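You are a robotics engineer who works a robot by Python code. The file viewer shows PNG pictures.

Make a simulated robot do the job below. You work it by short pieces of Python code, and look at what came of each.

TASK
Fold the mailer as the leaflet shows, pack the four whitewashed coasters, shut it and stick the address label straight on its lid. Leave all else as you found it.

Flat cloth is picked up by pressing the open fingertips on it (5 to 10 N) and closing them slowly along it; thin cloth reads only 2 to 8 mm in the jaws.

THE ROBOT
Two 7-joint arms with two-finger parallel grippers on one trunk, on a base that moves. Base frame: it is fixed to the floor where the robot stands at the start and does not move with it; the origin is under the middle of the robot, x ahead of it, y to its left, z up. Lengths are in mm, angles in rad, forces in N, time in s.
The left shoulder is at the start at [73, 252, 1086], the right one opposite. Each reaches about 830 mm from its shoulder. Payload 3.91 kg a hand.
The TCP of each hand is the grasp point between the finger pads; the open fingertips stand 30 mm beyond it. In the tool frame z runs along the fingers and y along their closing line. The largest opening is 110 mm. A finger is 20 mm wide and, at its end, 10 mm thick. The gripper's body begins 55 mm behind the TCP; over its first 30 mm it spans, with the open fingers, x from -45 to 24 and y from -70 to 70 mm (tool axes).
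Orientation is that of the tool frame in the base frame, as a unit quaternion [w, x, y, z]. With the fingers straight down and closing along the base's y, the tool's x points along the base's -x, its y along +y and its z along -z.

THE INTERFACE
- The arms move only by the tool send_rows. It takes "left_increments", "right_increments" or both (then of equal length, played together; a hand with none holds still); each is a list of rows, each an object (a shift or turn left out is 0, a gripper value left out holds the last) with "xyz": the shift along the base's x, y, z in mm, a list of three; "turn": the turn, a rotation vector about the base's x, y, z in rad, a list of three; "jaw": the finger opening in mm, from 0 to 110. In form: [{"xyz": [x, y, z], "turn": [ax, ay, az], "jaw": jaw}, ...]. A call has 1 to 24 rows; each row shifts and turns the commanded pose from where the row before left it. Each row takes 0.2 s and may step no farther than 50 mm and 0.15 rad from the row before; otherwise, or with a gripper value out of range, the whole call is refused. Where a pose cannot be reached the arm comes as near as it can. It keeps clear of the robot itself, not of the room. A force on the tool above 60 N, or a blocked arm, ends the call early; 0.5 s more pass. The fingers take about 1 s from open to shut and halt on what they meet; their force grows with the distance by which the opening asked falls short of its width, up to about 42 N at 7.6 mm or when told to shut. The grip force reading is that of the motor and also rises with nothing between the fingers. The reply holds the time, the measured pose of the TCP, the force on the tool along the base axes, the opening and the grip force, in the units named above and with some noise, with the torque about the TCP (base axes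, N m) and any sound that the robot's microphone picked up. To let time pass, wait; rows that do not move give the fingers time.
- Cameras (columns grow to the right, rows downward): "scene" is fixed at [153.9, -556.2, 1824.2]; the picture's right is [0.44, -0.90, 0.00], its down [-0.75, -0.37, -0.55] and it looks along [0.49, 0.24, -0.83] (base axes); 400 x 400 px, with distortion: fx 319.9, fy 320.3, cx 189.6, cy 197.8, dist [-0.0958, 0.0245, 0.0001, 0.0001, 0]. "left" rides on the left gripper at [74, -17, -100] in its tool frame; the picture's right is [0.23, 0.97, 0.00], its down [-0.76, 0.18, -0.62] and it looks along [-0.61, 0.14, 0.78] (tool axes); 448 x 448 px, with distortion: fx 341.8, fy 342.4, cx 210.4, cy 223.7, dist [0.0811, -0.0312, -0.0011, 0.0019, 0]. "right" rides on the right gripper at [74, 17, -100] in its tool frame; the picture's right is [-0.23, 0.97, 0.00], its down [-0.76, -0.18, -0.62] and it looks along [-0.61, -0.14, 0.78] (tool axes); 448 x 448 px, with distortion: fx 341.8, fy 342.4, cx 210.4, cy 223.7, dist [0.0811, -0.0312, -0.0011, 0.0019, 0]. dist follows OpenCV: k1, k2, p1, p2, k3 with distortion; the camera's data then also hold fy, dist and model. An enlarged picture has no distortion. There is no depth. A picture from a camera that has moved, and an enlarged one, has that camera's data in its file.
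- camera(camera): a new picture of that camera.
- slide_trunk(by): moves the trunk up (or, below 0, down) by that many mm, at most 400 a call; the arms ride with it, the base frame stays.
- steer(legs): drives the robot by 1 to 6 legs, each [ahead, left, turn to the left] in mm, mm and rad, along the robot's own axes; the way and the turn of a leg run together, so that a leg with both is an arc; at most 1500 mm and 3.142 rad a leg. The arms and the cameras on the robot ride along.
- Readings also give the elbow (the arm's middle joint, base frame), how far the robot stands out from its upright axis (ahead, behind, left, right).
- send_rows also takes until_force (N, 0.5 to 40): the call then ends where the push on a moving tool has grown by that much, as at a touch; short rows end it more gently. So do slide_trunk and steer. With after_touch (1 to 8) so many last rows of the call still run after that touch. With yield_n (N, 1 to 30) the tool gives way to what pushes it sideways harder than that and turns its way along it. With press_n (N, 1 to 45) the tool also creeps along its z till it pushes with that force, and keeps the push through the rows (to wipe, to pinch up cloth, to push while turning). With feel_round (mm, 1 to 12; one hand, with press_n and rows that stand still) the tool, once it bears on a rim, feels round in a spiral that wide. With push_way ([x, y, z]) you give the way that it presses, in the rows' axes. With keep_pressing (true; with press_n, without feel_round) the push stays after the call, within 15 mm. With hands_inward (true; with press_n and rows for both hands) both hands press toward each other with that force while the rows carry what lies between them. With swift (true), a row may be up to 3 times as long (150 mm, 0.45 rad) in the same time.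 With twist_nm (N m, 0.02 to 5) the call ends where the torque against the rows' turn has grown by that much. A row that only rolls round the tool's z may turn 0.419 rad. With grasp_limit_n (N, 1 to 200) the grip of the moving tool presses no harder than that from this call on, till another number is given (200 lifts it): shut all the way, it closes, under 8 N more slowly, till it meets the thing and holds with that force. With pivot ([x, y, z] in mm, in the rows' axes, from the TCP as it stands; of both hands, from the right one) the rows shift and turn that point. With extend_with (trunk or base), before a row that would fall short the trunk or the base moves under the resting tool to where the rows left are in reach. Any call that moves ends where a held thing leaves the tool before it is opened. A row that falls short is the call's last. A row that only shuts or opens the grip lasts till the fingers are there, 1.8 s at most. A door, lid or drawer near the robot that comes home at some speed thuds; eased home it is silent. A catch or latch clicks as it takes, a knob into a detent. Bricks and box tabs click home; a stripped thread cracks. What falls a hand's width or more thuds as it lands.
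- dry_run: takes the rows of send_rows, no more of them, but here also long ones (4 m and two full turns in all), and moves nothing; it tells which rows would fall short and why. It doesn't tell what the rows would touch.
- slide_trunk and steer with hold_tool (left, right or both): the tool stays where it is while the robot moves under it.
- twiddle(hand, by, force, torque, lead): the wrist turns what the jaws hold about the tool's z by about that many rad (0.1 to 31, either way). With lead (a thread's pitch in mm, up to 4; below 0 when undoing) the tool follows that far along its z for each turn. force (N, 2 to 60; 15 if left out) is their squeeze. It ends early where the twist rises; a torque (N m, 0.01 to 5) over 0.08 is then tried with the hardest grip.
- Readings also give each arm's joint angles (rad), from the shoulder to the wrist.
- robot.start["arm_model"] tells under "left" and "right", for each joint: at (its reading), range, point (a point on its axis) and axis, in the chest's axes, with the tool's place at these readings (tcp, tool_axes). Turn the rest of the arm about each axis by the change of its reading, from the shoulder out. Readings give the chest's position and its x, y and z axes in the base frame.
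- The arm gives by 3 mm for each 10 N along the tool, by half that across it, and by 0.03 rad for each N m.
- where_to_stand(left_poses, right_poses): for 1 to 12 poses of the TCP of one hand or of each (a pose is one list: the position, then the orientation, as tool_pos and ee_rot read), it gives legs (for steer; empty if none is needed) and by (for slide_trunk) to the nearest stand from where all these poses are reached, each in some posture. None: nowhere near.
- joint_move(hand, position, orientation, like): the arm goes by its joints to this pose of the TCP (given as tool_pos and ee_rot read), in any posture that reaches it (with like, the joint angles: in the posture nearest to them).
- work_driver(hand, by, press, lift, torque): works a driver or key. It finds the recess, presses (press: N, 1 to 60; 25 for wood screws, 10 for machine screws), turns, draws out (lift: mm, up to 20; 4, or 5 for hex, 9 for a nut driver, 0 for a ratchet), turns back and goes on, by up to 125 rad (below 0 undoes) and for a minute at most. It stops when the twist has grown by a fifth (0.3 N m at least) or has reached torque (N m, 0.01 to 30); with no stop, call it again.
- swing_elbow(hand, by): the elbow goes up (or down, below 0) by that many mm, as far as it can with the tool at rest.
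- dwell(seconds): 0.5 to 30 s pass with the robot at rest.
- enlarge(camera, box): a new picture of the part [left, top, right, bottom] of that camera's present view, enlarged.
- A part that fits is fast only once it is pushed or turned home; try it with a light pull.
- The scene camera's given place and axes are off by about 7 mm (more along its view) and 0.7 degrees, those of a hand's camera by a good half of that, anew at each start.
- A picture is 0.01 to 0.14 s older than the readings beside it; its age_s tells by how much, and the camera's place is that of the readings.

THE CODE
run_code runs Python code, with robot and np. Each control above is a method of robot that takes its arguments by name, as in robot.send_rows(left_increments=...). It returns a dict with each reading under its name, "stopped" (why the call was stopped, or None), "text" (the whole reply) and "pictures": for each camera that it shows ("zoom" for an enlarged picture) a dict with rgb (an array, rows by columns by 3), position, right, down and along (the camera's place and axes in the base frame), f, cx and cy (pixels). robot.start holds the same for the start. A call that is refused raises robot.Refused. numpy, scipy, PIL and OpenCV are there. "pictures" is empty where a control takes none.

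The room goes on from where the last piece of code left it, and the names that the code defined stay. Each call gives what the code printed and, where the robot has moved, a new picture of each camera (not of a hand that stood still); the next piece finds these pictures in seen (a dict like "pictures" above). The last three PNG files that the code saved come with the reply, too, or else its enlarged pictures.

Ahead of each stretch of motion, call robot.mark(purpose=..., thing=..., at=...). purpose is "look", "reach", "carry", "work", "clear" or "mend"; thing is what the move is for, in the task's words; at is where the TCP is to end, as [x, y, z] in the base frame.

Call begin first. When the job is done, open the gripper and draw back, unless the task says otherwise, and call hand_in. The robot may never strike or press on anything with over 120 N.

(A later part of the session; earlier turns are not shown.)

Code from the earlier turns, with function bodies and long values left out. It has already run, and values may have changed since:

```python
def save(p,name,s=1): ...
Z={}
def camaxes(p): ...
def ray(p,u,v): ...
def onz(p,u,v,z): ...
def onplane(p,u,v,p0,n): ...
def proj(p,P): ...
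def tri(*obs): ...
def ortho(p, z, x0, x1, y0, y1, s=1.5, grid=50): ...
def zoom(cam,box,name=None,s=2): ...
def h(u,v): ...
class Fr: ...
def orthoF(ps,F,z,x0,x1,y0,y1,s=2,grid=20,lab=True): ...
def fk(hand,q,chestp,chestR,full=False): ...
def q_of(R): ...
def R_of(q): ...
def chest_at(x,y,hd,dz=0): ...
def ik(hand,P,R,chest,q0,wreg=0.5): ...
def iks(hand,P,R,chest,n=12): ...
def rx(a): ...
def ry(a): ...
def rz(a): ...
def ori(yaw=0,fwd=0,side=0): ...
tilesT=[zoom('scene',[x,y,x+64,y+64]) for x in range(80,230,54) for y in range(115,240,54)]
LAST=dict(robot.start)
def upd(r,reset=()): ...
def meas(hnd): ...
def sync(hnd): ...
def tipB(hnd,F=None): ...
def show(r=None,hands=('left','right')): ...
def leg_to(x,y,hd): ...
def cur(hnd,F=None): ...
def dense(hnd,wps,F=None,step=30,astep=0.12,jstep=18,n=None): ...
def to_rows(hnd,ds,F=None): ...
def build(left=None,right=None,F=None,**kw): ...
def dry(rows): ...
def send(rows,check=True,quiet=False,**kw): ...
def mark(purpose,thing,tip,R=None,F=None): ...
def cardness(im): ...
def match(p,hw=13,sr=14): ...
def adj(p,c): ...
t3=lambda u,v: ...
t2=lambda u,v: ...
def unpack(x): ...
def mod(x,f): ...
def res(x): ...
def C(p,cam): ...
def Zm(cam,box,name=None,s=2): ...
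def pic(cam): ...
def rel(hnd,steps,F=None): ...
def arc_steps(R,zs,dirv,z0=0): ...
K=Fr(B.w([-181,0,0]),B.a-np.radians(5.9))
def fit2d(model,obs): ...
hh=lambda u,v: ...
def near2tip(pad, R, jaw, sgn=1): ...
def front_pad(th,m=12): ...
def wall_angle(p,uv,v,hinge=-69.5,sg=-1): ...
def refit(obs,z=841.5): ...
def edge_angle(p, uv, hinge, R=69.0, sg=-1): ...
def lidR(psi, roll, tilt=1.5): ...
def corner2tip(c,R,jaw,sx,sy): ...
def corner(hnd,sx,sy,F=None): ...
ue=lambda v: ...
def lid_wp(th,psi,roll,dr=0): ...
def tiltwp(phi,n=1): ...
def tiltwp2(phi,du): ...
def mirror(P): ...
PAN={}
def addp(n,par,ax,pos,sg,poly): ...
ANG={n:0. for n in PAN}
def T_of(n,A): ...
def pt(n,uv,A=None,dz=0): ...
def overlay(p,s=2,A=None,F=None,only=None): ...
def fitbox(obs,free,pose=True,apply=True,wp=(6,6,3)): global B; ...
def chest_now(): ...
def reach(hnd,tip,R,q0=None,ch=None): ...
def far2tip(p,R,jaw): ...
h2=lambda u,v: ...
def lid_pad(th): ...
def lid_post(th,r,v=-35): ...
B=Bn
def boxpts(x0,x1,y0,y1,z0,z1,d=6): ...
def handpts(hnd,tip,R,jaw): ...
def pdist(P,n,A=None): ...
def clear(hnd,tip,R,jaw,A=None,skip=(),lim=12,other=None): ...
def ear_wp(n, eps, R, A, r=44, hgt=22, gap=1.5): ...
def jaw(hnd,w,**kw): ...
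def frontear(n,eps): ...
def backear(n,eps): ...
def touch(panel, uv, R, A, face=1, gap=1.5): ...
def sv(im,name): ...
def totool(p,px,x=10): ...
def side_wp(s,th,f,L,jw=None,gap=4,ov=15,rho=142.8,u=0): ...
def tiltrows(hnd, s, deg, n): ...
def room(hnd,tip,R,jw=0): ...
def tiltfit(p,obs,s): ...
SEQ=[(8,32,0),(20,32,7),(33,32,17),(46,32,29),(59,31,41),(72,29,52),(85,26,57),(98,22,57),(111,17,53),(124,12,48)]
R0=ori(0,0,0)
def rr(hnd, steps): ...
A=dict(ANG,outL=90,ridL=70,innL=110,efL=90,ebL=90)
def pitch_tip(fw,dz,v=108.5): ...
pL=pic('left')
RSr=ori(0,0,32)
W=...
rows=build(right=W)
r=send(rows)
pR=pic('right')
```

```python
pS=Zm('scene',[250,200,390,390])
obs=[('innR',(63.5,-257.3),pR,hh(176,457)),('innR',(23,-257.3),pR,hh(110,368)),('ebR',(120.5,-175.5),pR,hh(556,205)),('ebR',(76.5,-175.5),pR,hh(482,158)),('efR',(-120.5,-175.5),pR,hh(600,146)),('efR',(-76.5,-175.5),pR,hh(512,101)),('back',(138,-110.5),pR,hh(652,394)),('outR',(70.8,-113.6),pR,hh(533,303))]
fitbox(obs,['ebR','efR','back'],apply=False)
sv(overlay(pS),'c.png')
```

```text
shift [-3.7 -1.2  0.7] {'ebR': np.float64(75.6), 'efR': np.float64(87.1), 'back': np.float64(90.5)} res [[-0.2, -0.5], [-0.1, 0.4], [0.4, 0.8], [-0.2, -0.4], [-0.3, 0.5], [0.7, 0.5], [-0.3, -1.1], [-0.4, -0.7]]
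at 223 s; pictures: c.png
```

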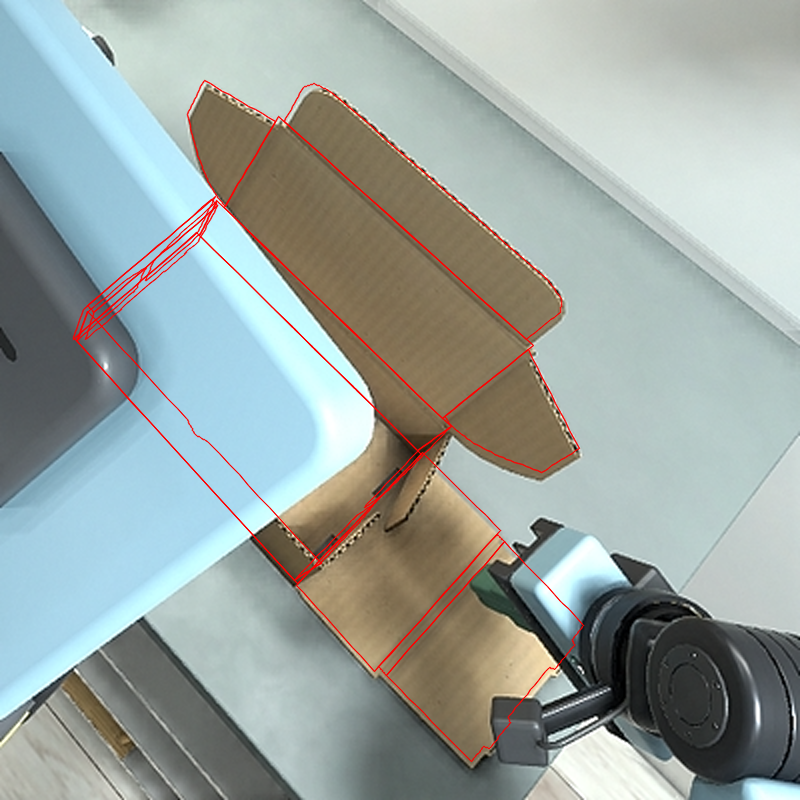

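```python
fitbox(obs+[('innR',(-63.5,-257.3),pS,hh(470,769)),('outR',(-70.8,-183.3),pS,hh(374,677))],['ebR','efR'],apply=True)
oL=('left',)+cur('left')[:2]+(9,)
for e in (62,76,92,110,130,150,168,172):
    t,R,A=backear('ebR',e); print(e,t.round(1),clear('right',t,R,0,A,other=oL),reach('right',t,R)[1:])
```

```text
shift [-3.8 -1.2  0.5] {'ebR': np.float64(75.4), 'efR': np.float64(86.9)} res [[-1.2, -1.3], [-1.0, -0.6], [0.4, 0.9], [-0.3, -0.7], [-0.5, -0.1], [0.4, -0.1], [-0.6, -0.9], [-0.8, -1.0], [1.4, -2.5], [0.5, -0.7]]
62 [  36.5 -142.1   25.5] ['fing-ebR:1', 'body-dustR:9'] (np.float64(0.0), np.float64(0.72))
76 [  29.5 -132.1   25.5] ['fing-ebR:2'] (np.float64(0.0), np.float64(0.69))
92 [  25.2 -118.4   25.5] ['fing-ebR:2'] (np.float64(0.0), np.float64(0.59))
110 [  24.6 -105.1   25.5] ['fing-ebR:1'] (np.float64(0.0), np.float64(0.5))
130 [ 28.3 -91.2  25.5] ['fing-efR:10', 'fing-ebR:2'] (np.float64(0.0), np.float64(0.44))
150 [ 37.2 -78.3  25.5] ['fing-efR:12', 'fing-ebR:1'] (np.float64(0.0), np.float64(0.4))
168 [ 49.5 -69.8  25.5] ['fing-back:11', 'fing-ebR:2'] (np.float64(0.0), np.float64(0.38))
172 [ 52.5 -68.5  25.5] ['fing-back:8', 'fing-ebR:1'] (np.float64(0.0), np.float64(0.39))
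at 223 s; pictures: none, as the robot has not moved
```

```python
be=lambda e:(backear('ebR',e)[0],backear('ebR',e)[1],0,1)
W=[([12,-170,58],ori(0,7,36),0,2),([27,-143,29],backear('ebR',76)[1],0,2)]+[be(e) for e in (78,94,111,130,149,164,171)]
W2=[be(e) for e in (152,132,110,90)]+[([20,-145,32],ori(0,7,43),0,1),([8,-215,48],ori(0,3,37),0,2),([0,-272,40],RSr,0,2)]
mark('work','mailer right back ear',W[-1][0],W[-1][1])
r=send(build(right=W)); show(None,('left',))
mark('reach','mailer right side panel',W2[-1][0],RSr)
r=send(build(right=W2)); show(None,('left',))
ANG['ebR']=86
pR=pic('right'); sv(overlay(pR),'b.png'); pS=Zm('scene',[270,270,360,390]); sv(overlay(pS),'c.png')
```

```text
stopped: None ["right joints allow a turn about the tool's z of: [1.745, -4.189]"]
  right tip [ 51.8 -67.8  27.3] z [ 0.45  0.6  -0.66] y [0.   0.74 0.67] F [-1.4 -0.1 -0.7] jaw 0.0 g 30.1 q [ 1.96  1.23 -1.64  2.13  1.38 -0.58  1.16]
  left tip [ 14.1 110.   27.7] z [ 0.29 -0.01 -0.96] y [ 0.02  1.   -0.  ] F [0.1 1.7 8.8] jaw 8.8 g 42.1 q [ 2.18  0.18 -1.66  1.78 -1.82  1.47 -1.58]
stopped: None ["right joints allow a turn about the tool's z of: [2.793, -3.142]"]
  right tip [   0.1 -272.    37.9] z [ 0.    0.53 -0.85] y [0.   0.85 0.53] F [-0.4 -0.1 -0.4] jaw 0.0 g 30.2 q [ 2.02  1.4  -1.53  1.67  2.1  -1.37  0.24]
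  left tip [ 14.1 109.9  27.7] z [ 0.29 -0.01 -0.96] y [ 0.02  1.   -0.  ] F [0.3 2.5 9.7] jaw 8.8 g 42.3 q [ 2.18  0.18 -1.66  1.78 -1.82  1.47 -1.58]
at 228 s; pictures: scene, right, b.png, c.png
```

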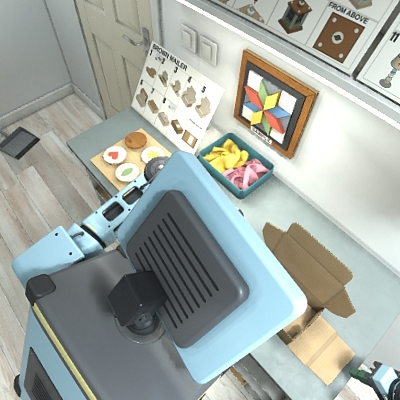

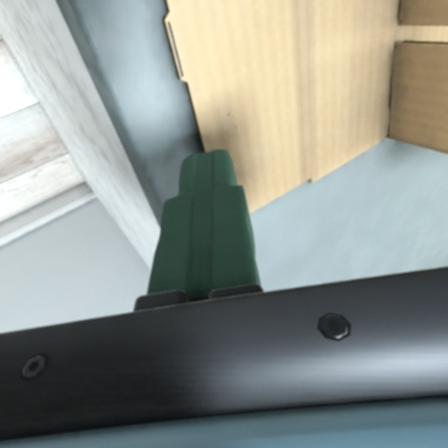

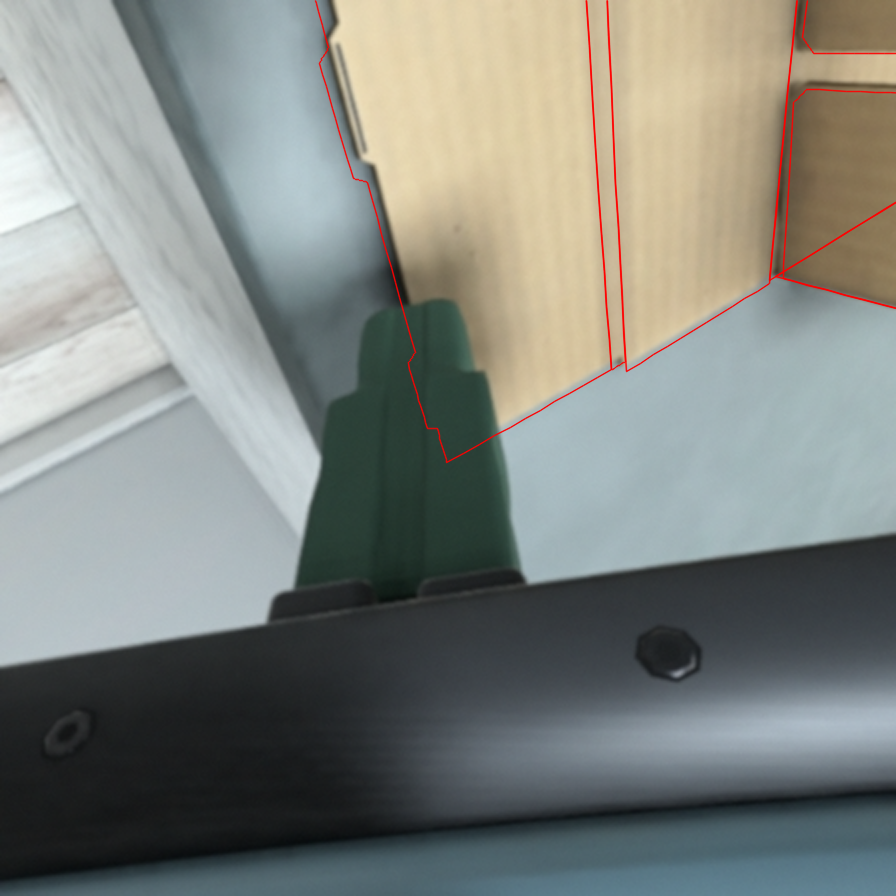

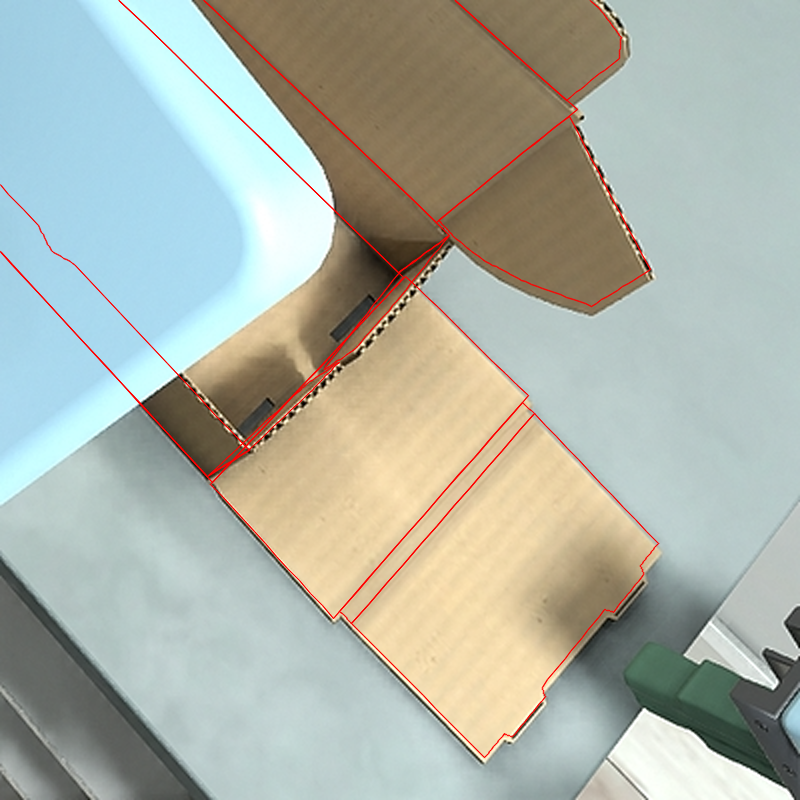

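```python
obs=[('innR',(-23,-257.3),pR,hh(373,163)),('innR',(-50,-257.3),pR,hh(337,24)),('outR',(70.8,-183.3),pR,hh(621,364)),('outR',(70.8,-113.6),pR,hh(770,279)),
('innR',(-63.5,-257.3),pS,hh(483,764)),('innR',(63.5,-257.3),pS,hh(661,549)),('dustR',(245.5,-162.5),pS,hh(652,277)),('dustR',(197.5,-162.5),pS,hh(593,314)),('lid',(273.4,-103),pS,hh(580,116))]
fitbox(obs,['lid','dustR'],apply=True)
def ppts(n,A,k=30):
    poly=np.array(PAN[n]['poly'],float); E=np.vstack([a+np.linspace(0,1,k)[:,None]*(b-a) for a,b in zip(poly,np.roll(poly,-1,0))]); return pt(n,E,A)
for dr in (ANG['dustR'],5,0):
    print(round(dr),[round(min(pdist(ppts('dustR',dict(ANG,dustR=dr)),n,dict(ANG,outR=th)).min() for n in('innR','outR')),1) for th in (66,69,72,75,78,81,84,87,90)])
RD=ori(0,35,20)
for l,d in ((ANG['lid'],ANG['dustR']),(-16,0),(-24,-14),(-27,-25)):
    A=dict(ANG,lid=l,dustR=d); t=touch('dustR',(213,-148),RD,A); print(t.round(1),clear('right',t,RD,0,A,other=oL),reach('right',t,RD)[1:])
```

```text
shift [ 0.1 -0.5 -0.7] {'lid': np.float64(-5.4), 'dustR': np.float64(13.1)} res [[-2.6, 1.2], [-3.0, 1.0], [0.8, 1.4], [-1.2, 1.1], [-2.0, -0.6], [-2.5, 1.3], [-0.7, -0.5], [-0.4, -1.2], [-0.9, -0.4]]
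13 [np.float64(9.2), np.float64(2.0), np.float64(0.1), np.float64(0.1), np.float64(0.1), np.float64(0.1), np.float64(0.1), np.float64(0.5), np.float64(1.8)]
5 [np.float64(9.9), np.float64(6.1), np.float64(4.4), np.float64(3.4), np.float64(2.9), np.float64(2.6), np.float64(2.5), np.float64(2.5), np.float64(3.1)]
0 [np.float64(13.4), np.float64(10.2), np.float64(7.8), np.float64(6.4), np.float64(5.4), np.float64(4.6), np.float64(4.2), np.float64(3.8), np.float64(3.8)]
[  55.  -144.2  146.7] ['fing-dustR:2'] (np.float64(0.0), np.float64(0.3))
[  81.7 -148.   144.5] ['fing-dustR:2'] (np.float64(0.0), np.float64(0.4))
[ 103.7 -148.4  136.9] ['fing-dustR:2'] (np.float64(0.0), np.float64(0.48))
[ 114.3 -147.   131.3] ['fing-dustR:2'] (np.float64(0.0), np.float64(0.51))
at 228 s; pictures: none, as the robot has not moved
```

```python
T=[touch('dustR',(213,-148),RD,dict(ANG,lid=l,dustR=d)) for l,d in ((ANG['lid'],ANG['dustR']),(-16,0),(-24,-14),(-27,-24))]
W=[([12,-215,100],ori(0,16,27),0,3),([40,-150,143],RD,0,3)]+[(t,RD,0,1) for t in T]
W2=[(T[2]-[3,0,0],RD,0,1),([70,-158,138],ori(0,31,21),0,1),([22,-235,88],ori(0,12,28),0,3),([0,-273,38],RSr,0,3)]
mark('work','mailer right dust flap',T[-1],RD)
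r=send(build(right=W)); show(None,('left',))
mark('reach','mailer right side panel',W2[-1][0],RSr)
r=send(build(right=W2)); show(None,('left',))
ANG.update(lid=-8,dustR=2)
pR=pic('right'); sv(overlay(pR),'b.png'); pS=Zm('scene',[260,210,380,390]); sv(overlay(pS),'c.png')
```

```text
stopped: None ["right joints allow a turn about the tool's z of: [1.92, -4.014]"]
  right tip [ 116.8 -146.6  132.2] z [ 0.57  0.27 -0.77] y [-0.    0.94  0.34] F [-0.6  0.4  1.8] jaw 0.0 g 30.7 q [ 2.13  1.17 -1.43  2.    1.34 -1.1   1.05]
  left tip [ 12.6 110.3  27.7] z [ 0.29 -0.   -0.96] y [ 0.  1. -0.] F [1.1 0.8 9.4] jaw 8.8 g 41.9 q [ 2.17  0.18 -1.67  1.77 -1.82  1.46 -1.58]
stopped: None ["right joints allow a turn about the tool's z of: [2.793, -3.142]"]
  right tip [  -2.9 -272.8   35.5] z [ 0.    0.53 -0.85] y [-0.    0.85  0.53] F [ 0.3 -0.5  0.4] jaw 0.0 g 30.3 q [ 1.91  1.43 -1.43  1.7   2.08 -1.36  0.25]
  left tip [ 11.4 109.4  27.9] z [ 0.29 -0.   -0.96] y [ 0.  1. -0.] F [-0.4  0.8  8.2] jaw 8.8 g 42.1 q [ 2.17  0.18 -1.67  1.77 -1.82  1.46 -1.58]
at 232 s; pictures: scene, right, b.png, c.png
```

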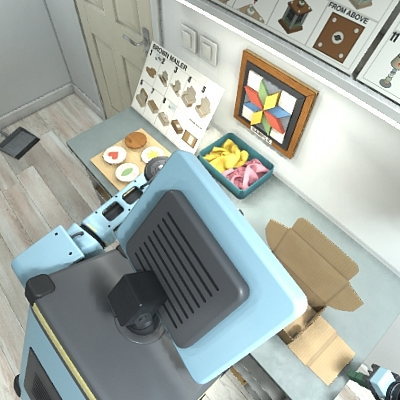

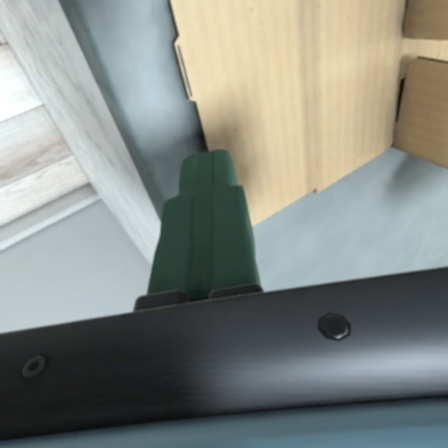

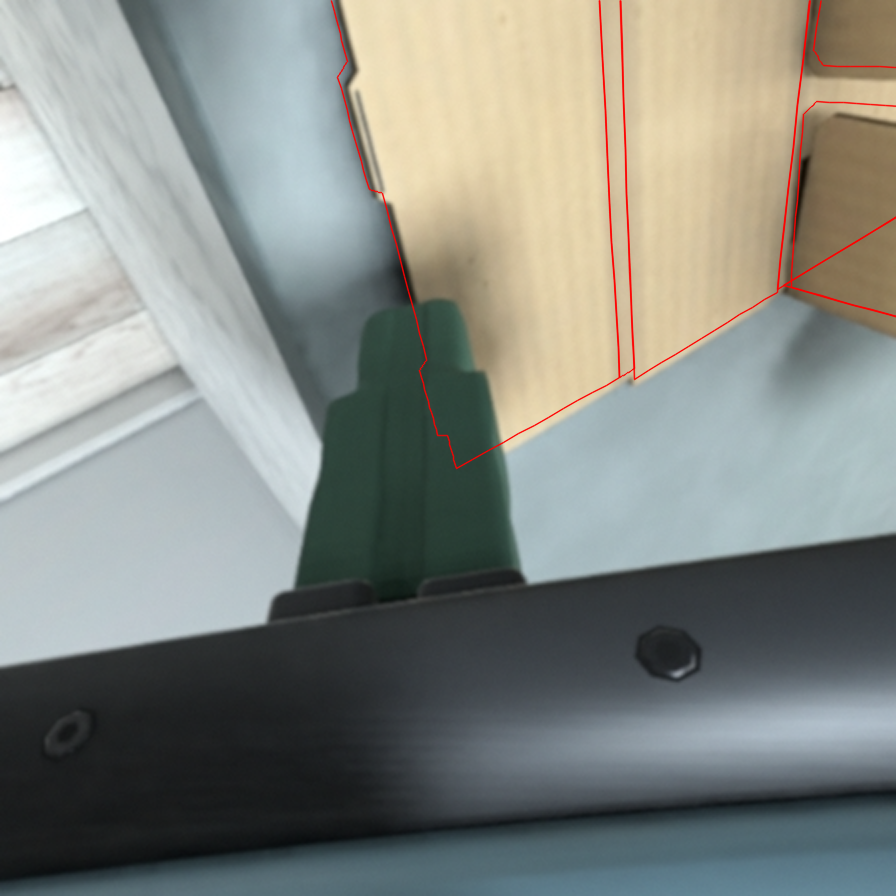

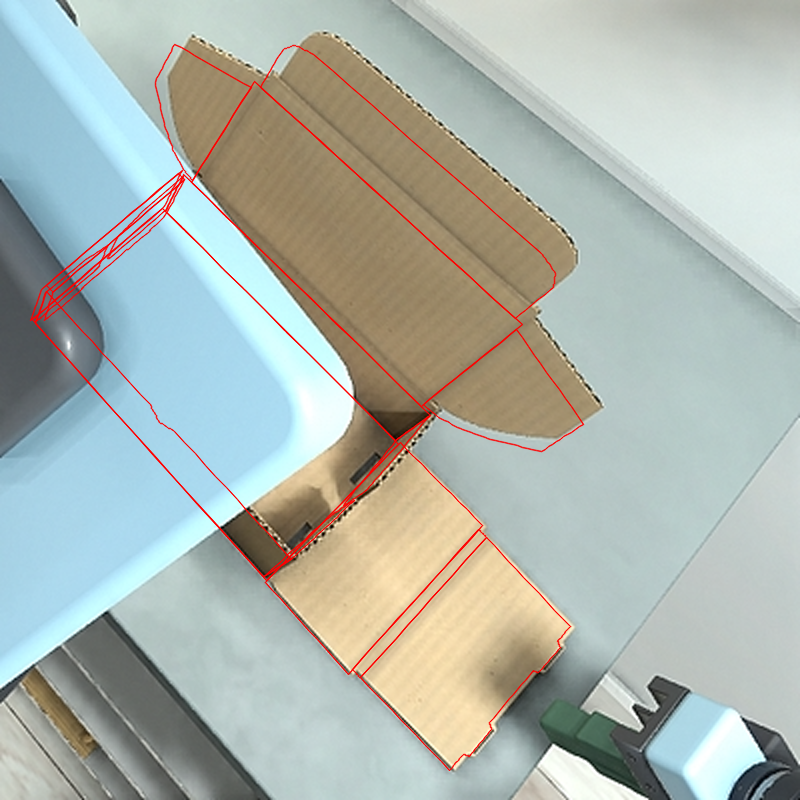

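```python
obs=[('innR',(-23,-257.3),pR,hh(389,203)),('innR',(-50,-257.3),pR,hh(356,72)),('outR',(70.8,-183.3),pR,hh(632,383)),('outR',(70.8,-113.6),pR,hh(781,295)),
('ebR',(76.5,-175.5),pR,hh(835,115)),('ebR',(72.5,-171.5),pR,hh(815,126)),('efR',(-76.5,-175.5),pR,hh(820,77)),
('innR',(-63.5,-257.3),pS,hh(452,771)),('innR',(63.5,-257.3),pS,hh(574,629)),('dustR',(245.5,-162.5),pS,hh(602,406)),('dustR',(197.5,-162.5),pS,hh(560,437)),('lid',(273.4,-103),pS,hh(540,312)),('lid',(273.4,103),pS,hh(272,73)),('back',(138,-110.5),pS,hh(439,409)),('front',(-138.8,-110.5),pS,hh(294,557)),('dustL',(245.5,162.5),pS,hh(191,36))]
fitbox(obs,['lid','dustR','back','ebR','efR','front','dustL'],apply=False)
```

```text
shift [ 2.7 -0.9 -0.3] {'lid': np.float64(-5.4), 'dustR': np.float64(-3.9), 'back': np.float64(84.8), 'ebR': np.float64(86.1), 'efR': np.float64(86.2), 'front': np.float64(89.9), 'dustL': np.float64(0.6)} res [[-2.0, -0.8], [-2.3, -0.7], [-0.0, 0.7], [-3.0, 1.7], [-1.0, -0.2], [0.9, -0.1], [-0.3, -0.6], [-0.2, -1.1], [-0.9, -1.5], [0.5, 0.3], [-1.2, -0.8], [-1.0, 0.0], [-0.1, -1.4], [0.5, -0.1], [0.2, 0.5], [-0.5, -0.7]]
at 232 s; pictures: none, as the robot has not moved
```

```python
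fitbox(obs,['lid','dustR','back','ebR','efR'],apply=True)
t0=np.array([0,-254.0,10.0])
W=[([0,-271,28],RSr,0,2),([0,-264,14],RSr,0,2),(t0,RSr,0,2)]
rows=build(right=W); rows['left']=tiltrows('left',1,6,3)+[{'xyz':[0,0,0]}]*3
print(rows['left'][0])
mark('reach','mailer right side panel',t0,RSr)
r=send(rows)
pR=pic('right'); sv(overlay(pR),'b.png')
```

```text
shift [ 2.7 -0.9 -0.3] {'lid': np.float64(-5.3), 'dustR': np.float64(-3.9), 'back': np.float64(84.8), 'ebR': np.float64(86.1), 'efR': np.float64(86.4)} res [[-2.0, -0.8], [-2.3, -0.7], [-0.0, 0.7], [-3.0, 1.6], [-1.0, -0.3], [0.9, -0.1], [-0.3, -0.7], [-0.1, -1.1], [-0.9, -1.6], [0.5, 0.3], [-1.2, -0.8], [-1.0, 0.1], [-0.3, -1.3], [0.5, -0.1], [0.4, 0.5], [-0.3, -0.9]]
{'xyz': [0.837, 1.791, 0.078], 'turn': [-0.03162, 0.01478, -0.0]}
stopped: None ["left joints allow a turn about the tool's z of: [1.396, -4.887]", "right joints allow a turn about the tool's z of: [2.618, -3.316]"]
  right tip [  -0.2 -255.2   12.4] z [-0.    0.53 -0.85] y [0.   0.85 0.53] F [-0.7  0.   0.6] jaw 0.0 g 30.3 q [ 1.87  1.4  -1.44  1.71  2.06 -1.3   0.27]
  left tip [  7.5 113.3  27.4] z [ 0.29 -0.1  -0.95] y [-0.    0.99 -0.11] F [-0.6 -0.6  6.4] jaw 8.8 g 42.1 q [ 2.14  0.26 -1.64  1.83 -1.85  1.39 -1.57]
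at 234 s; pictures: scene, right, left, b.png
```

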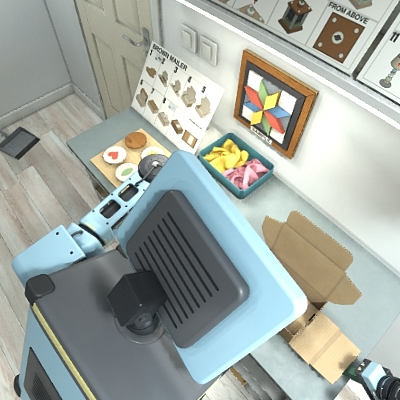

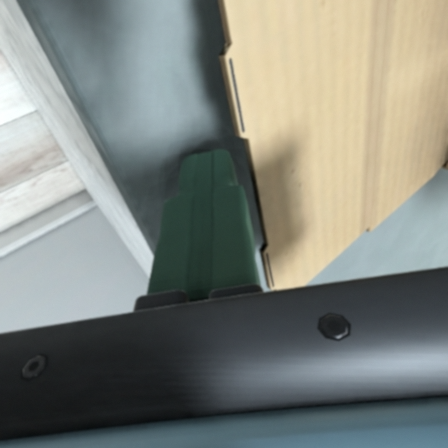

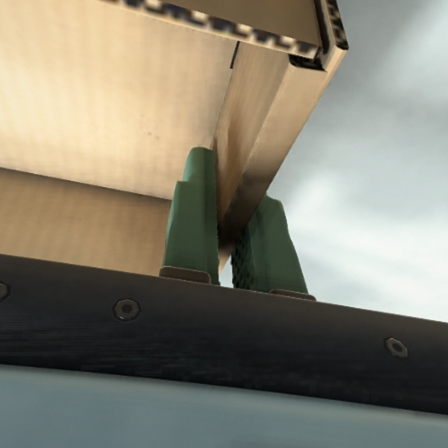

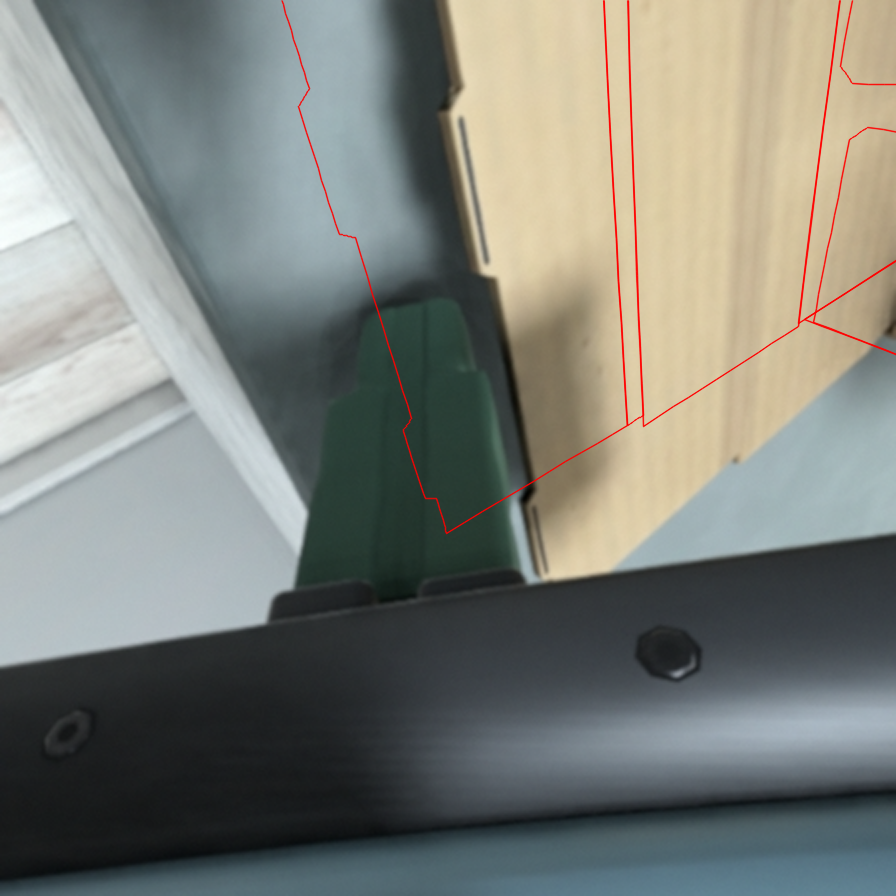

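```python
Wf=tiltfit(pR,[('innR',(-23,-257.3),hh(495,277)),('innR',(-50,-257.3),hh(460,90)),('innR',(23,-257.3),hh(532,487)),('outR',(70.8,-183.3),hh(737,463))],1)
print('edge',Wf('innR',(0,-257.3)).round(1),'tip',cur('right')[0].round(1))
print([robot.camera(camera='right')['pictures']['right']['position'] for _ in range(4)])
```

```text
tilt,du,dv [6.1 0.2 3. ] [-1.2 -0.3 -0.4  0.8 -0.1 -1.   3.3  0.5]
edge [   0.2 -252.1   40.9] tip [  -0.2 -255.2   12.4]
[array([ 315.6, -915. ,  972.8]), array([ 315.6, -915. ,  972.8]), array([ 315.6, -915. ,  972.8]), array([ 315.6, -915. ,  972.8])]
at 234 s; pictures: none, as the robot has not moved
```

```python
W=[([0,-251.8,10.5],RSr,0,1),([0,-251.8,10.5],RSr,0,1),([0,-251.5,11.5],RSr,0,1)]
for th in (15,21,28,36,44,52,60,68,76,83,89):
    t,R,j,A=side_wp(-1,th,0,32,0); W.append((t+[0,float(np.interp(th,[15,89],[3,1.5])),0],R,0,1))
rows=build(right=W); rr_=tiltrows('left',1,-6,3); rows['left']=rr_+[{'xyz':[0,0,0]}]*(len(rows['right'])-3)
mark('work','mailer right side wall',W[-1][0],RSr)
r=send(rows)
A=dict(ANG,outR=89); pR=pic('right'); sv(overlay(pR,A=A),'b.png'); pS=Zm('scene',[260,210,380,390]); sv(overlay(pS,A=A),'c.png')
```

```text
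stopped: None ["left joints allow a turn about the tool's z of: [1.396, -4.887]", "right joints allow a turn about the tool's z of: [2.269, -3.84]"]
  right tip [  -0.2 -122.8  125.6] z [ 0.01  0.53 -0.85] y [-0.    0.85  0.53] F [-0.4 -1.6 -0.5] jaw 0.0 g 30.1 q [ 2.06  1.2  -1.32  1.92  2.02 -1.37  0.78]
  left tip [  8.6 110.7  27.5] z [ 0.29 -0.01 -0.96] y [-0.    1.   -0.01] F [2.  1.4 7. ] jaw 8.8 g 41.5 q [ 2.17  0.19 -1.67  1.78 -1.83  1.46 -1.58]
at 237 s; pictures: scene, right, left, b.png, c.png
```

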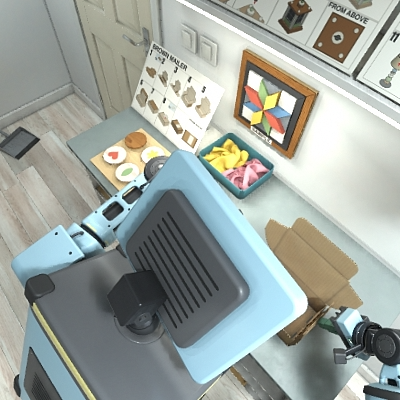

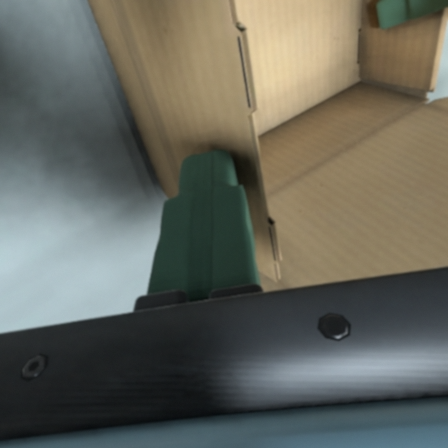

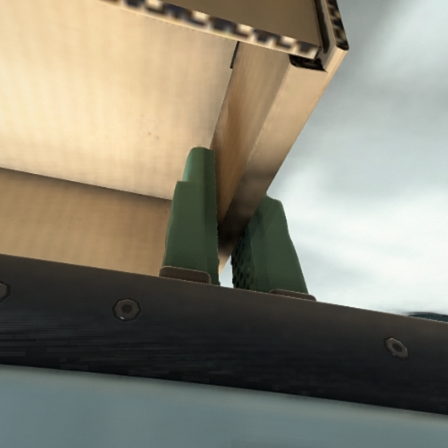

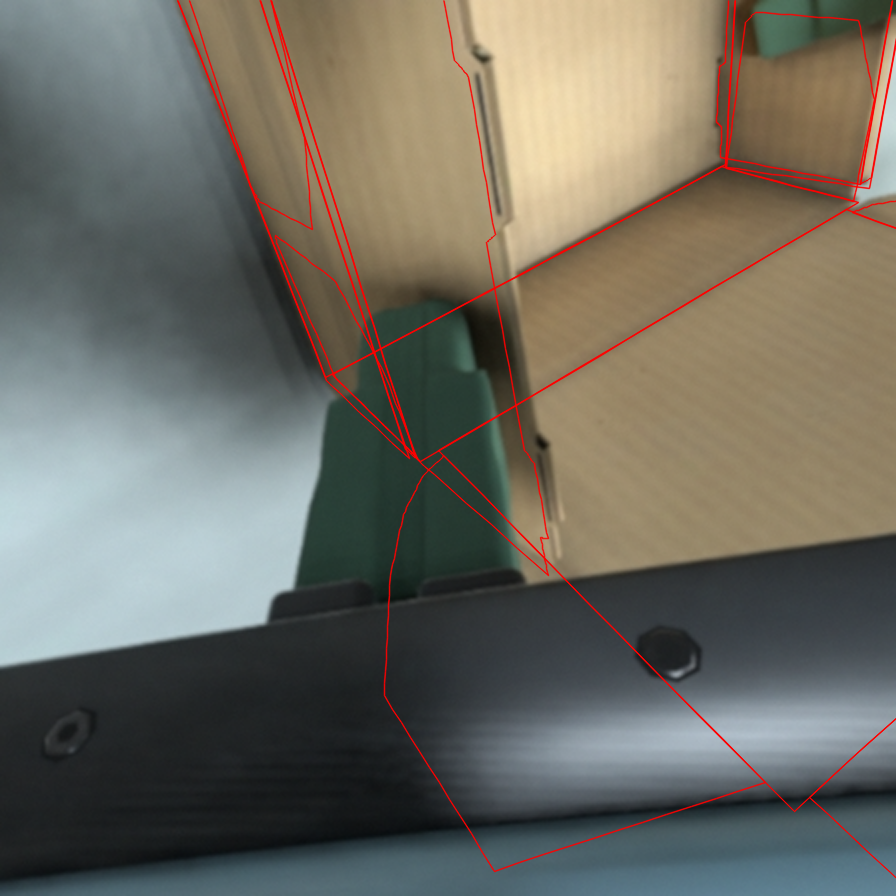

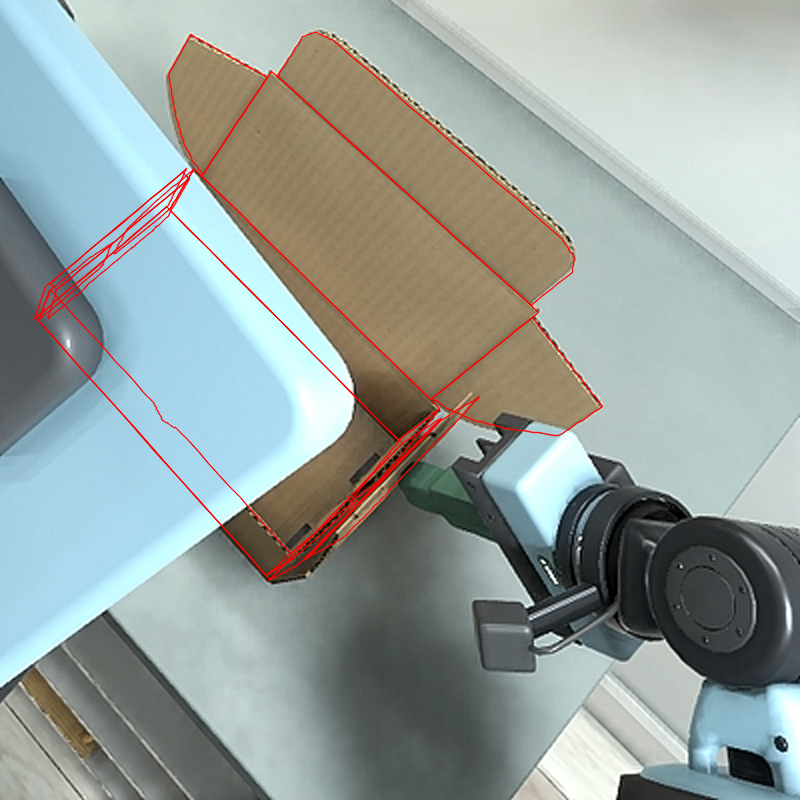

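```python
dv=np.array([0,0.5,0]); W=[]
for f,L,j in SEQ+[(137,8,41),(150,4,33),(162,1,25)]:
    t,R,j,A=side_wp(-1,90,f,L,j); W.append((t+dv,R,j,1))
W+=[([0,-108,31.5],R0,19,1),([0,-109.5,32.5],R0,13,1),([0,-110,33],R0,7.3,1),([0,-110,33],R0,7.3,2)]
rows=build(right=W)
mark('work','mailer right inner wall',W[-1][0],R0)
r=send(rows); show(None,('left',)); print(LAST['right_moment'])
A=dict(ANG,outR=90,ridR=90,innR=90,efR=90,ebR=90)
pR=pic('right'); sv(overlay(pR,A=A),'b.png')
```

```text
stopped: None ["right joints allow a turn about the tool's z of: [1.745, -4.014]"]
  right tip [   0.5 -110.8   34.3] z [ 0. -0. -1.] y [-0.  1. -0.] F [-1.5  0.6  7.9] jaw 9.3 g 9.3 q [ 2.1   0.92 -1.56  1.98  1.58 -1.58  1.11]
  left tip [  7.2 109.6  27.5] z [ 0.29 -0.   -0.96] y [-0.  1. -0.] F [ 0.9 -1.4  9.2] jaw 8.8 g 41.8 q [ 2.16  0.18 -1.67  1.77 -1.83  1.46 -1.58]
[0.05, -0.03, -0.03]
at 241 s; pictures: scene, right, b.png
```

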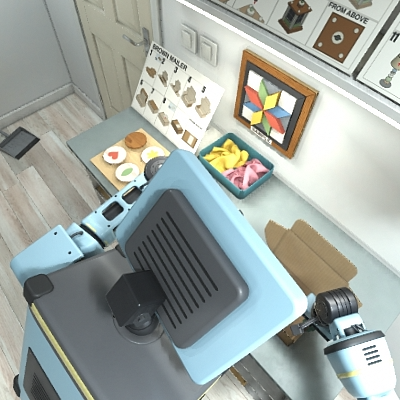

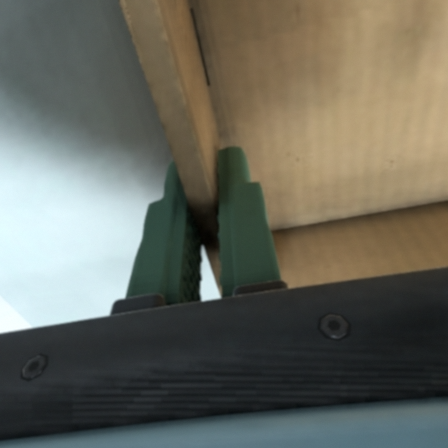

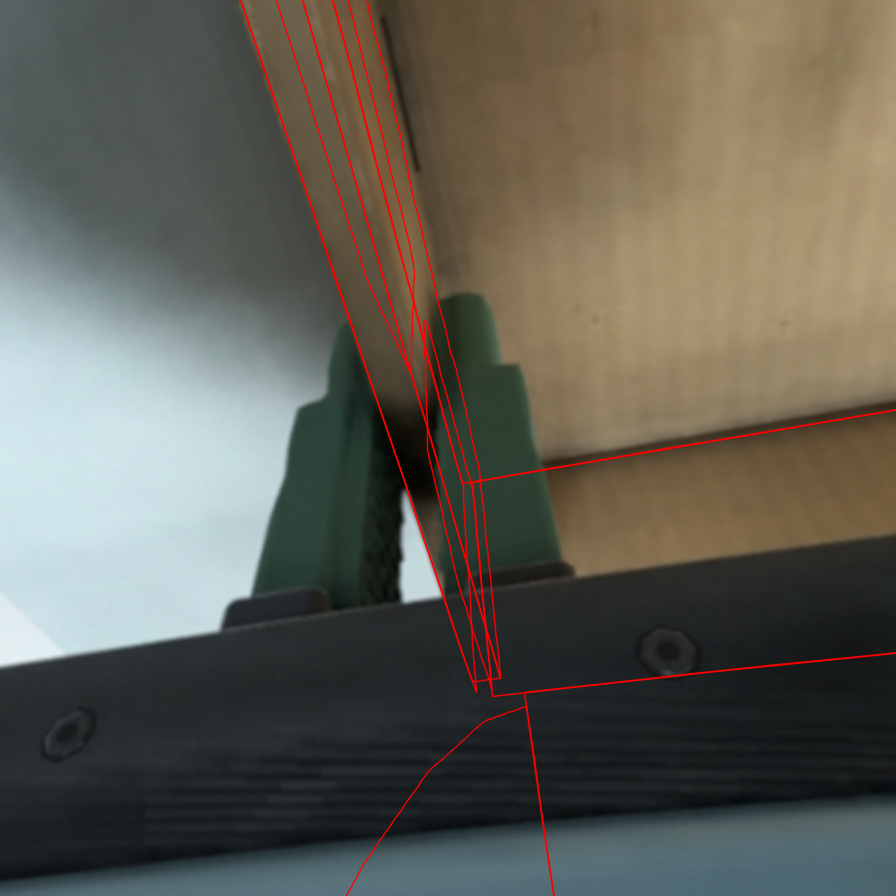

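```python
mark('work','mailer right inner wall',[0,-110.5,26],R0)
r=send(rr('right',[([0,0,-3],),([0,0,-3],),([0,0,-3],)])); show(None,('left',))
z2=Zm('right',[150,0,270,120],'b.png')
```

```text
stopped: None ["right joints allow a turn about the tool's z of: [1.745, -4.014]", 'heard: click, click']
  right tip [   0.9 -112.    27.8] z [ 0.  0. -1.] y [0. 1. 0.] F [-2.6  0.4 13.5] jaw 9.4 g 11.6 q [ 2.09  0.93 -1.56  1.98  1.56 -1.57  1.11]
  left tip [  7.2 109.6  27.5] z [ 0.29 -0.   -0.96] y [-0.  1. -0.] F [ 2.3 -1.1  8.5] jaw 8.8 g 42.1 q [ 2.16  0.18 -1.67  1.77 -1.83  1.46 -1.58]
at 242 s; pictures: scene, right, b.png
```

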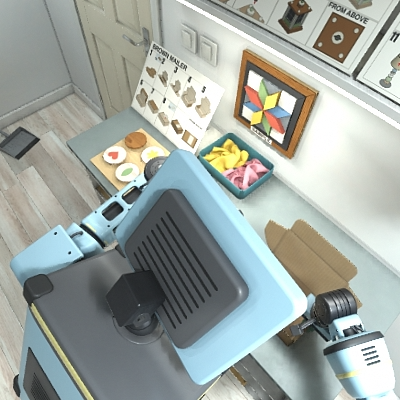

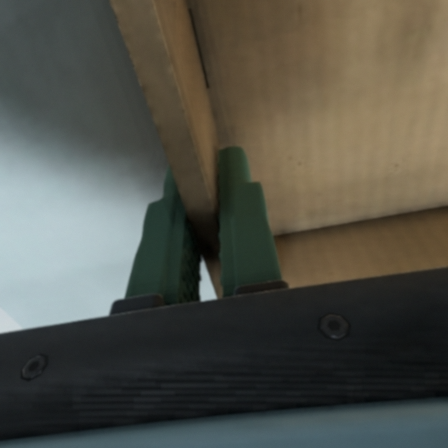

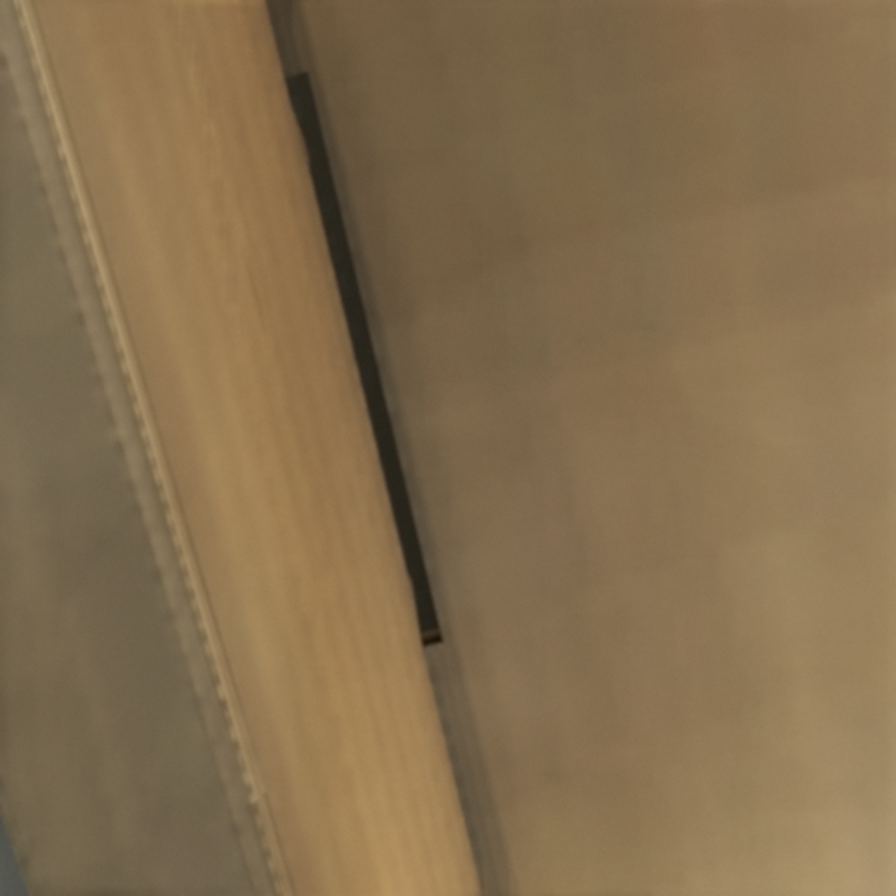

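```python
ANG.update(outR=90,ridR=90,innR=90,efR=90,ebR=90)
zl=Zm('scene',[125,40,230,145],'a.png')
zc=Zm('scene',[85,118,175,208],'b.png')
print([k for k in Z], type(tilesT), len(tilesT))
```

```text
['leaf', 'box', 'tray', 'l1', 'l2', 'l3', 'l4', 'r1', 'r2', 'll', 'all', 'g', 'fa', 'lab', 'r3', 'l2a'] <class 'list'> 9
at 242 s; pictures: a.png, b.png
```

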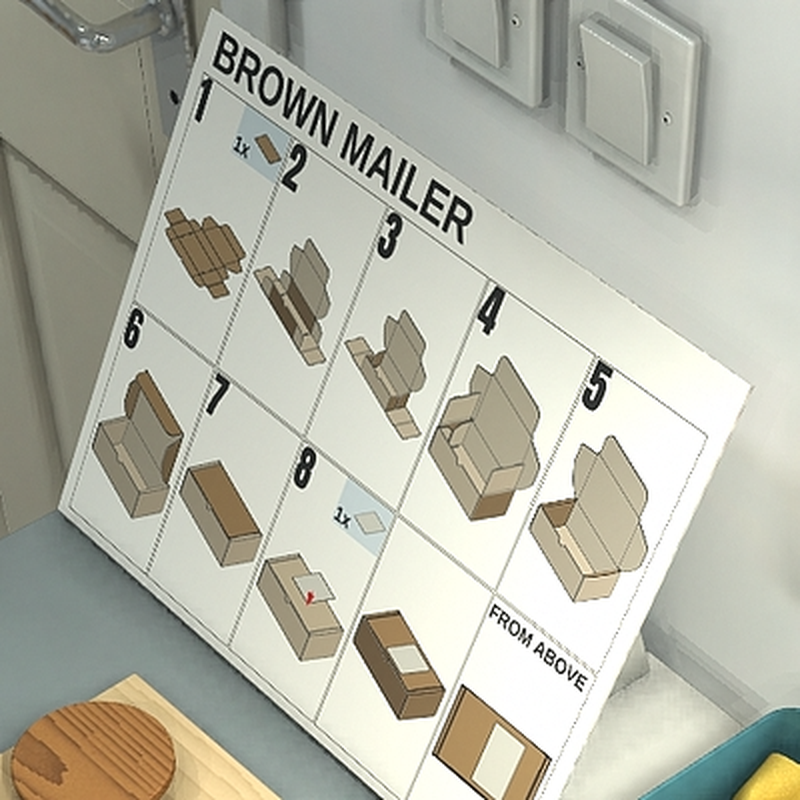

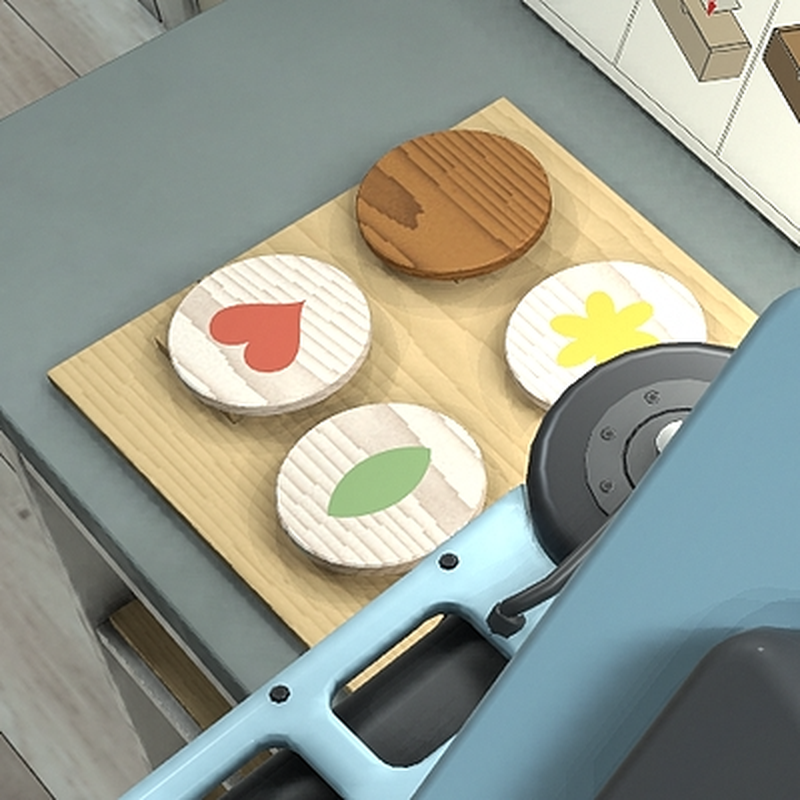

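```python
for k in ('tray','lab','all'): print(k,Z[k]['position'],Z[k]['f'],Z[k]['rgb'].shape)
print([ (t['position'].round(),round(t['f'])) for t in tilesT][:2])
TT=[C(t,'scene') for t in tilesT]
sv(orthoF(TT,K,28,0,330,300,800,s=1.8),'a.png')
save(Z['lab'],'b.png'); save(Z['tray'],'c.png')
```

```text
tray [ 153.9 -556.2 1824.2] 901.0 (400, 400, 3)
lab [ 153.9 -556.2 1824.2] 1960.5 (400, 400, 3)
all [ 153.9 -556.2 1824.2] 343.1 (400, 400, 3)
[(array([ 154., -556., 1824.]), 1941), (array([ 154., -556., 1824.]), 1960)]
at 242 s; pictures: a.png, b.png, c.png
```

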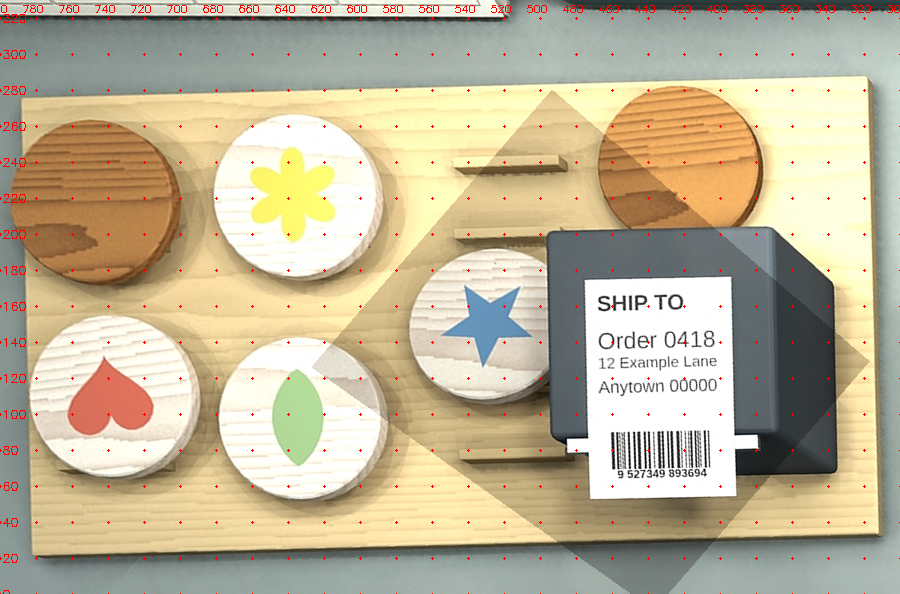

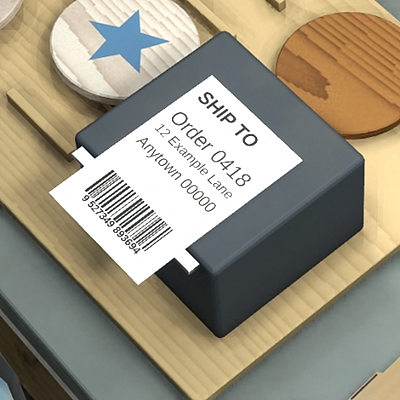

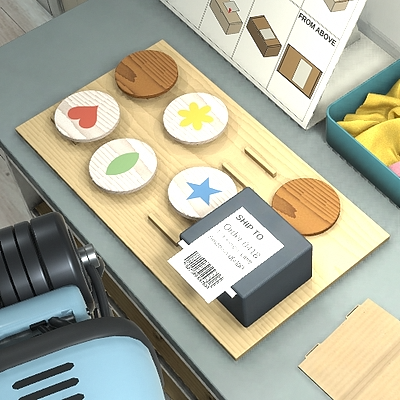

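```python
print('B in K',K.l(B.o).round(1),np.degrees(B.a-K.a).round(1))
def reachK(hnd,tip,R,q0=None):
    Rw=K.R@R; q,e,m=ik(hnd,K.w(tip)-30*Rw[:,2],Rw,chest_now(),np.array(LAST[hnd+'_joint angles'] if q0 is None else q0)); return q.round(2),round(e,1),round(m,2)
for n,p,y in (('leaf',(97,634),50),('flower',(221,637),38),('heart',(110,738),30),('star',(149,526),-50),('star',(149,526),130),('box',(165,-45),0),('box',(165,-45),20),('box',(165,-45),-20)):
    for z_ in (18,115): print(n,y,z_,reachK('left',[*p,z_],ori(y,0,0)))
print(K.l(LAST['left_elbow']).round())
print(robot.start['arm_model']['left'].keys() if isinstance(robot.start['arm_model']['left'],dict) else '')
```

```text
B in K [166.4 -48.1   0. ] -2.0
leaf 50 18 (array([ 1.67,  1.51, -1.15,  1.73, -1.6 ,  1.56, -2.08]), np.float64(0.0), np.float64(0.44))
leaf 50 115 (array([ 2.02,  1.48, -1.23,  1.7 , -1.54,  1.83, -2.07]), np.float64(0.0), np.float64(0.17))
flower 38 18 (array([ 2.06,  1.13, -1.55,  1.21, -1.58,  1.55, -2.43]), np.float64(0.0), np.float64(0.45))
flower 38 115 (array([ 2.3 ,  1.1 , -1.6 ,  1.16, -1.55,  1.74, -2.44]), np.float64(0.0), np.float64(0.27))
heart 30 18 (array([ 1.84,  1.45, -1.3 ,  1.32, -1.6 ,  1.57, -2.78]), np.float64(0.0), np.float64(0.23))
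heart 30 115 (array([ 2.15,  1.42, -1.36,  1.28, -1.64,  1.83, -2.79]), np.float64(0.0), np.float64(0.18))
star -50 18 (array([ 2.84,  1.12, -2.57,  2.03, -1.66,  1.2 , -3.  ]), np.float64(69.3), np.float64(0.0))
star -50 115 (array([ 2.27,  1.24, -1.52,  1.97, -1.57,  1.79, -3.  ]), np.float64(81.1), np.float64(0.0))
star 130 18 (array([ 1.99,  1.29, -1.47,  1.81, -1.6 ,  1.57, -0.38]), np.float64(0.0), np.float64(0.44))
star 130 115 (array([ 2.25,  1.26, -1.5 ,  1.77, -1.48,  1.77, -0.38]), np.float64(0.0), np.float64(0.23))
box 0 18 (array([ 2.15, -0.18, -1.68,  1.21, -1.48,  1.48, -1.78]), np.float64(0.0), np.float64(0.22))
box 0 115 (array([ 2.35, -0.19, -1.63,  1.17, -1.31,  1.57, -1.81]), np.float64(0.0), np.float64(0.21))
box 20 18 (array([ 2.15, -0.18, -1.68,  1.21, -1.48,  1.48, -1.43]), np.float64(0.0), np.float64(0.22))
box 20 115 (array([ 2.35, -0.19, -1.63,  1.17, -1.3 ,  1.57, -1.46]), np.float64(0.0), np.float64(0.21))
box -20 18 (array([ 2.15, -0.18, -1.67,  1.21, -1.49,  1.48, -2.12]), np.float64(0.0), np.float64(0.22))
box -20 115 (array([ 2.34, -0.19, -1.62,  1.17, -1.32,  1.58, -2.16]), np.float64(0.0), np.float64(0.21))
[ 82. 370. 267.]
dict_keys(['at', 'range', 'point', 'axis', 'slides', 'tcp', 'tool_axes'])
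at 242 s; pictures: none, as the robot has not moved
```

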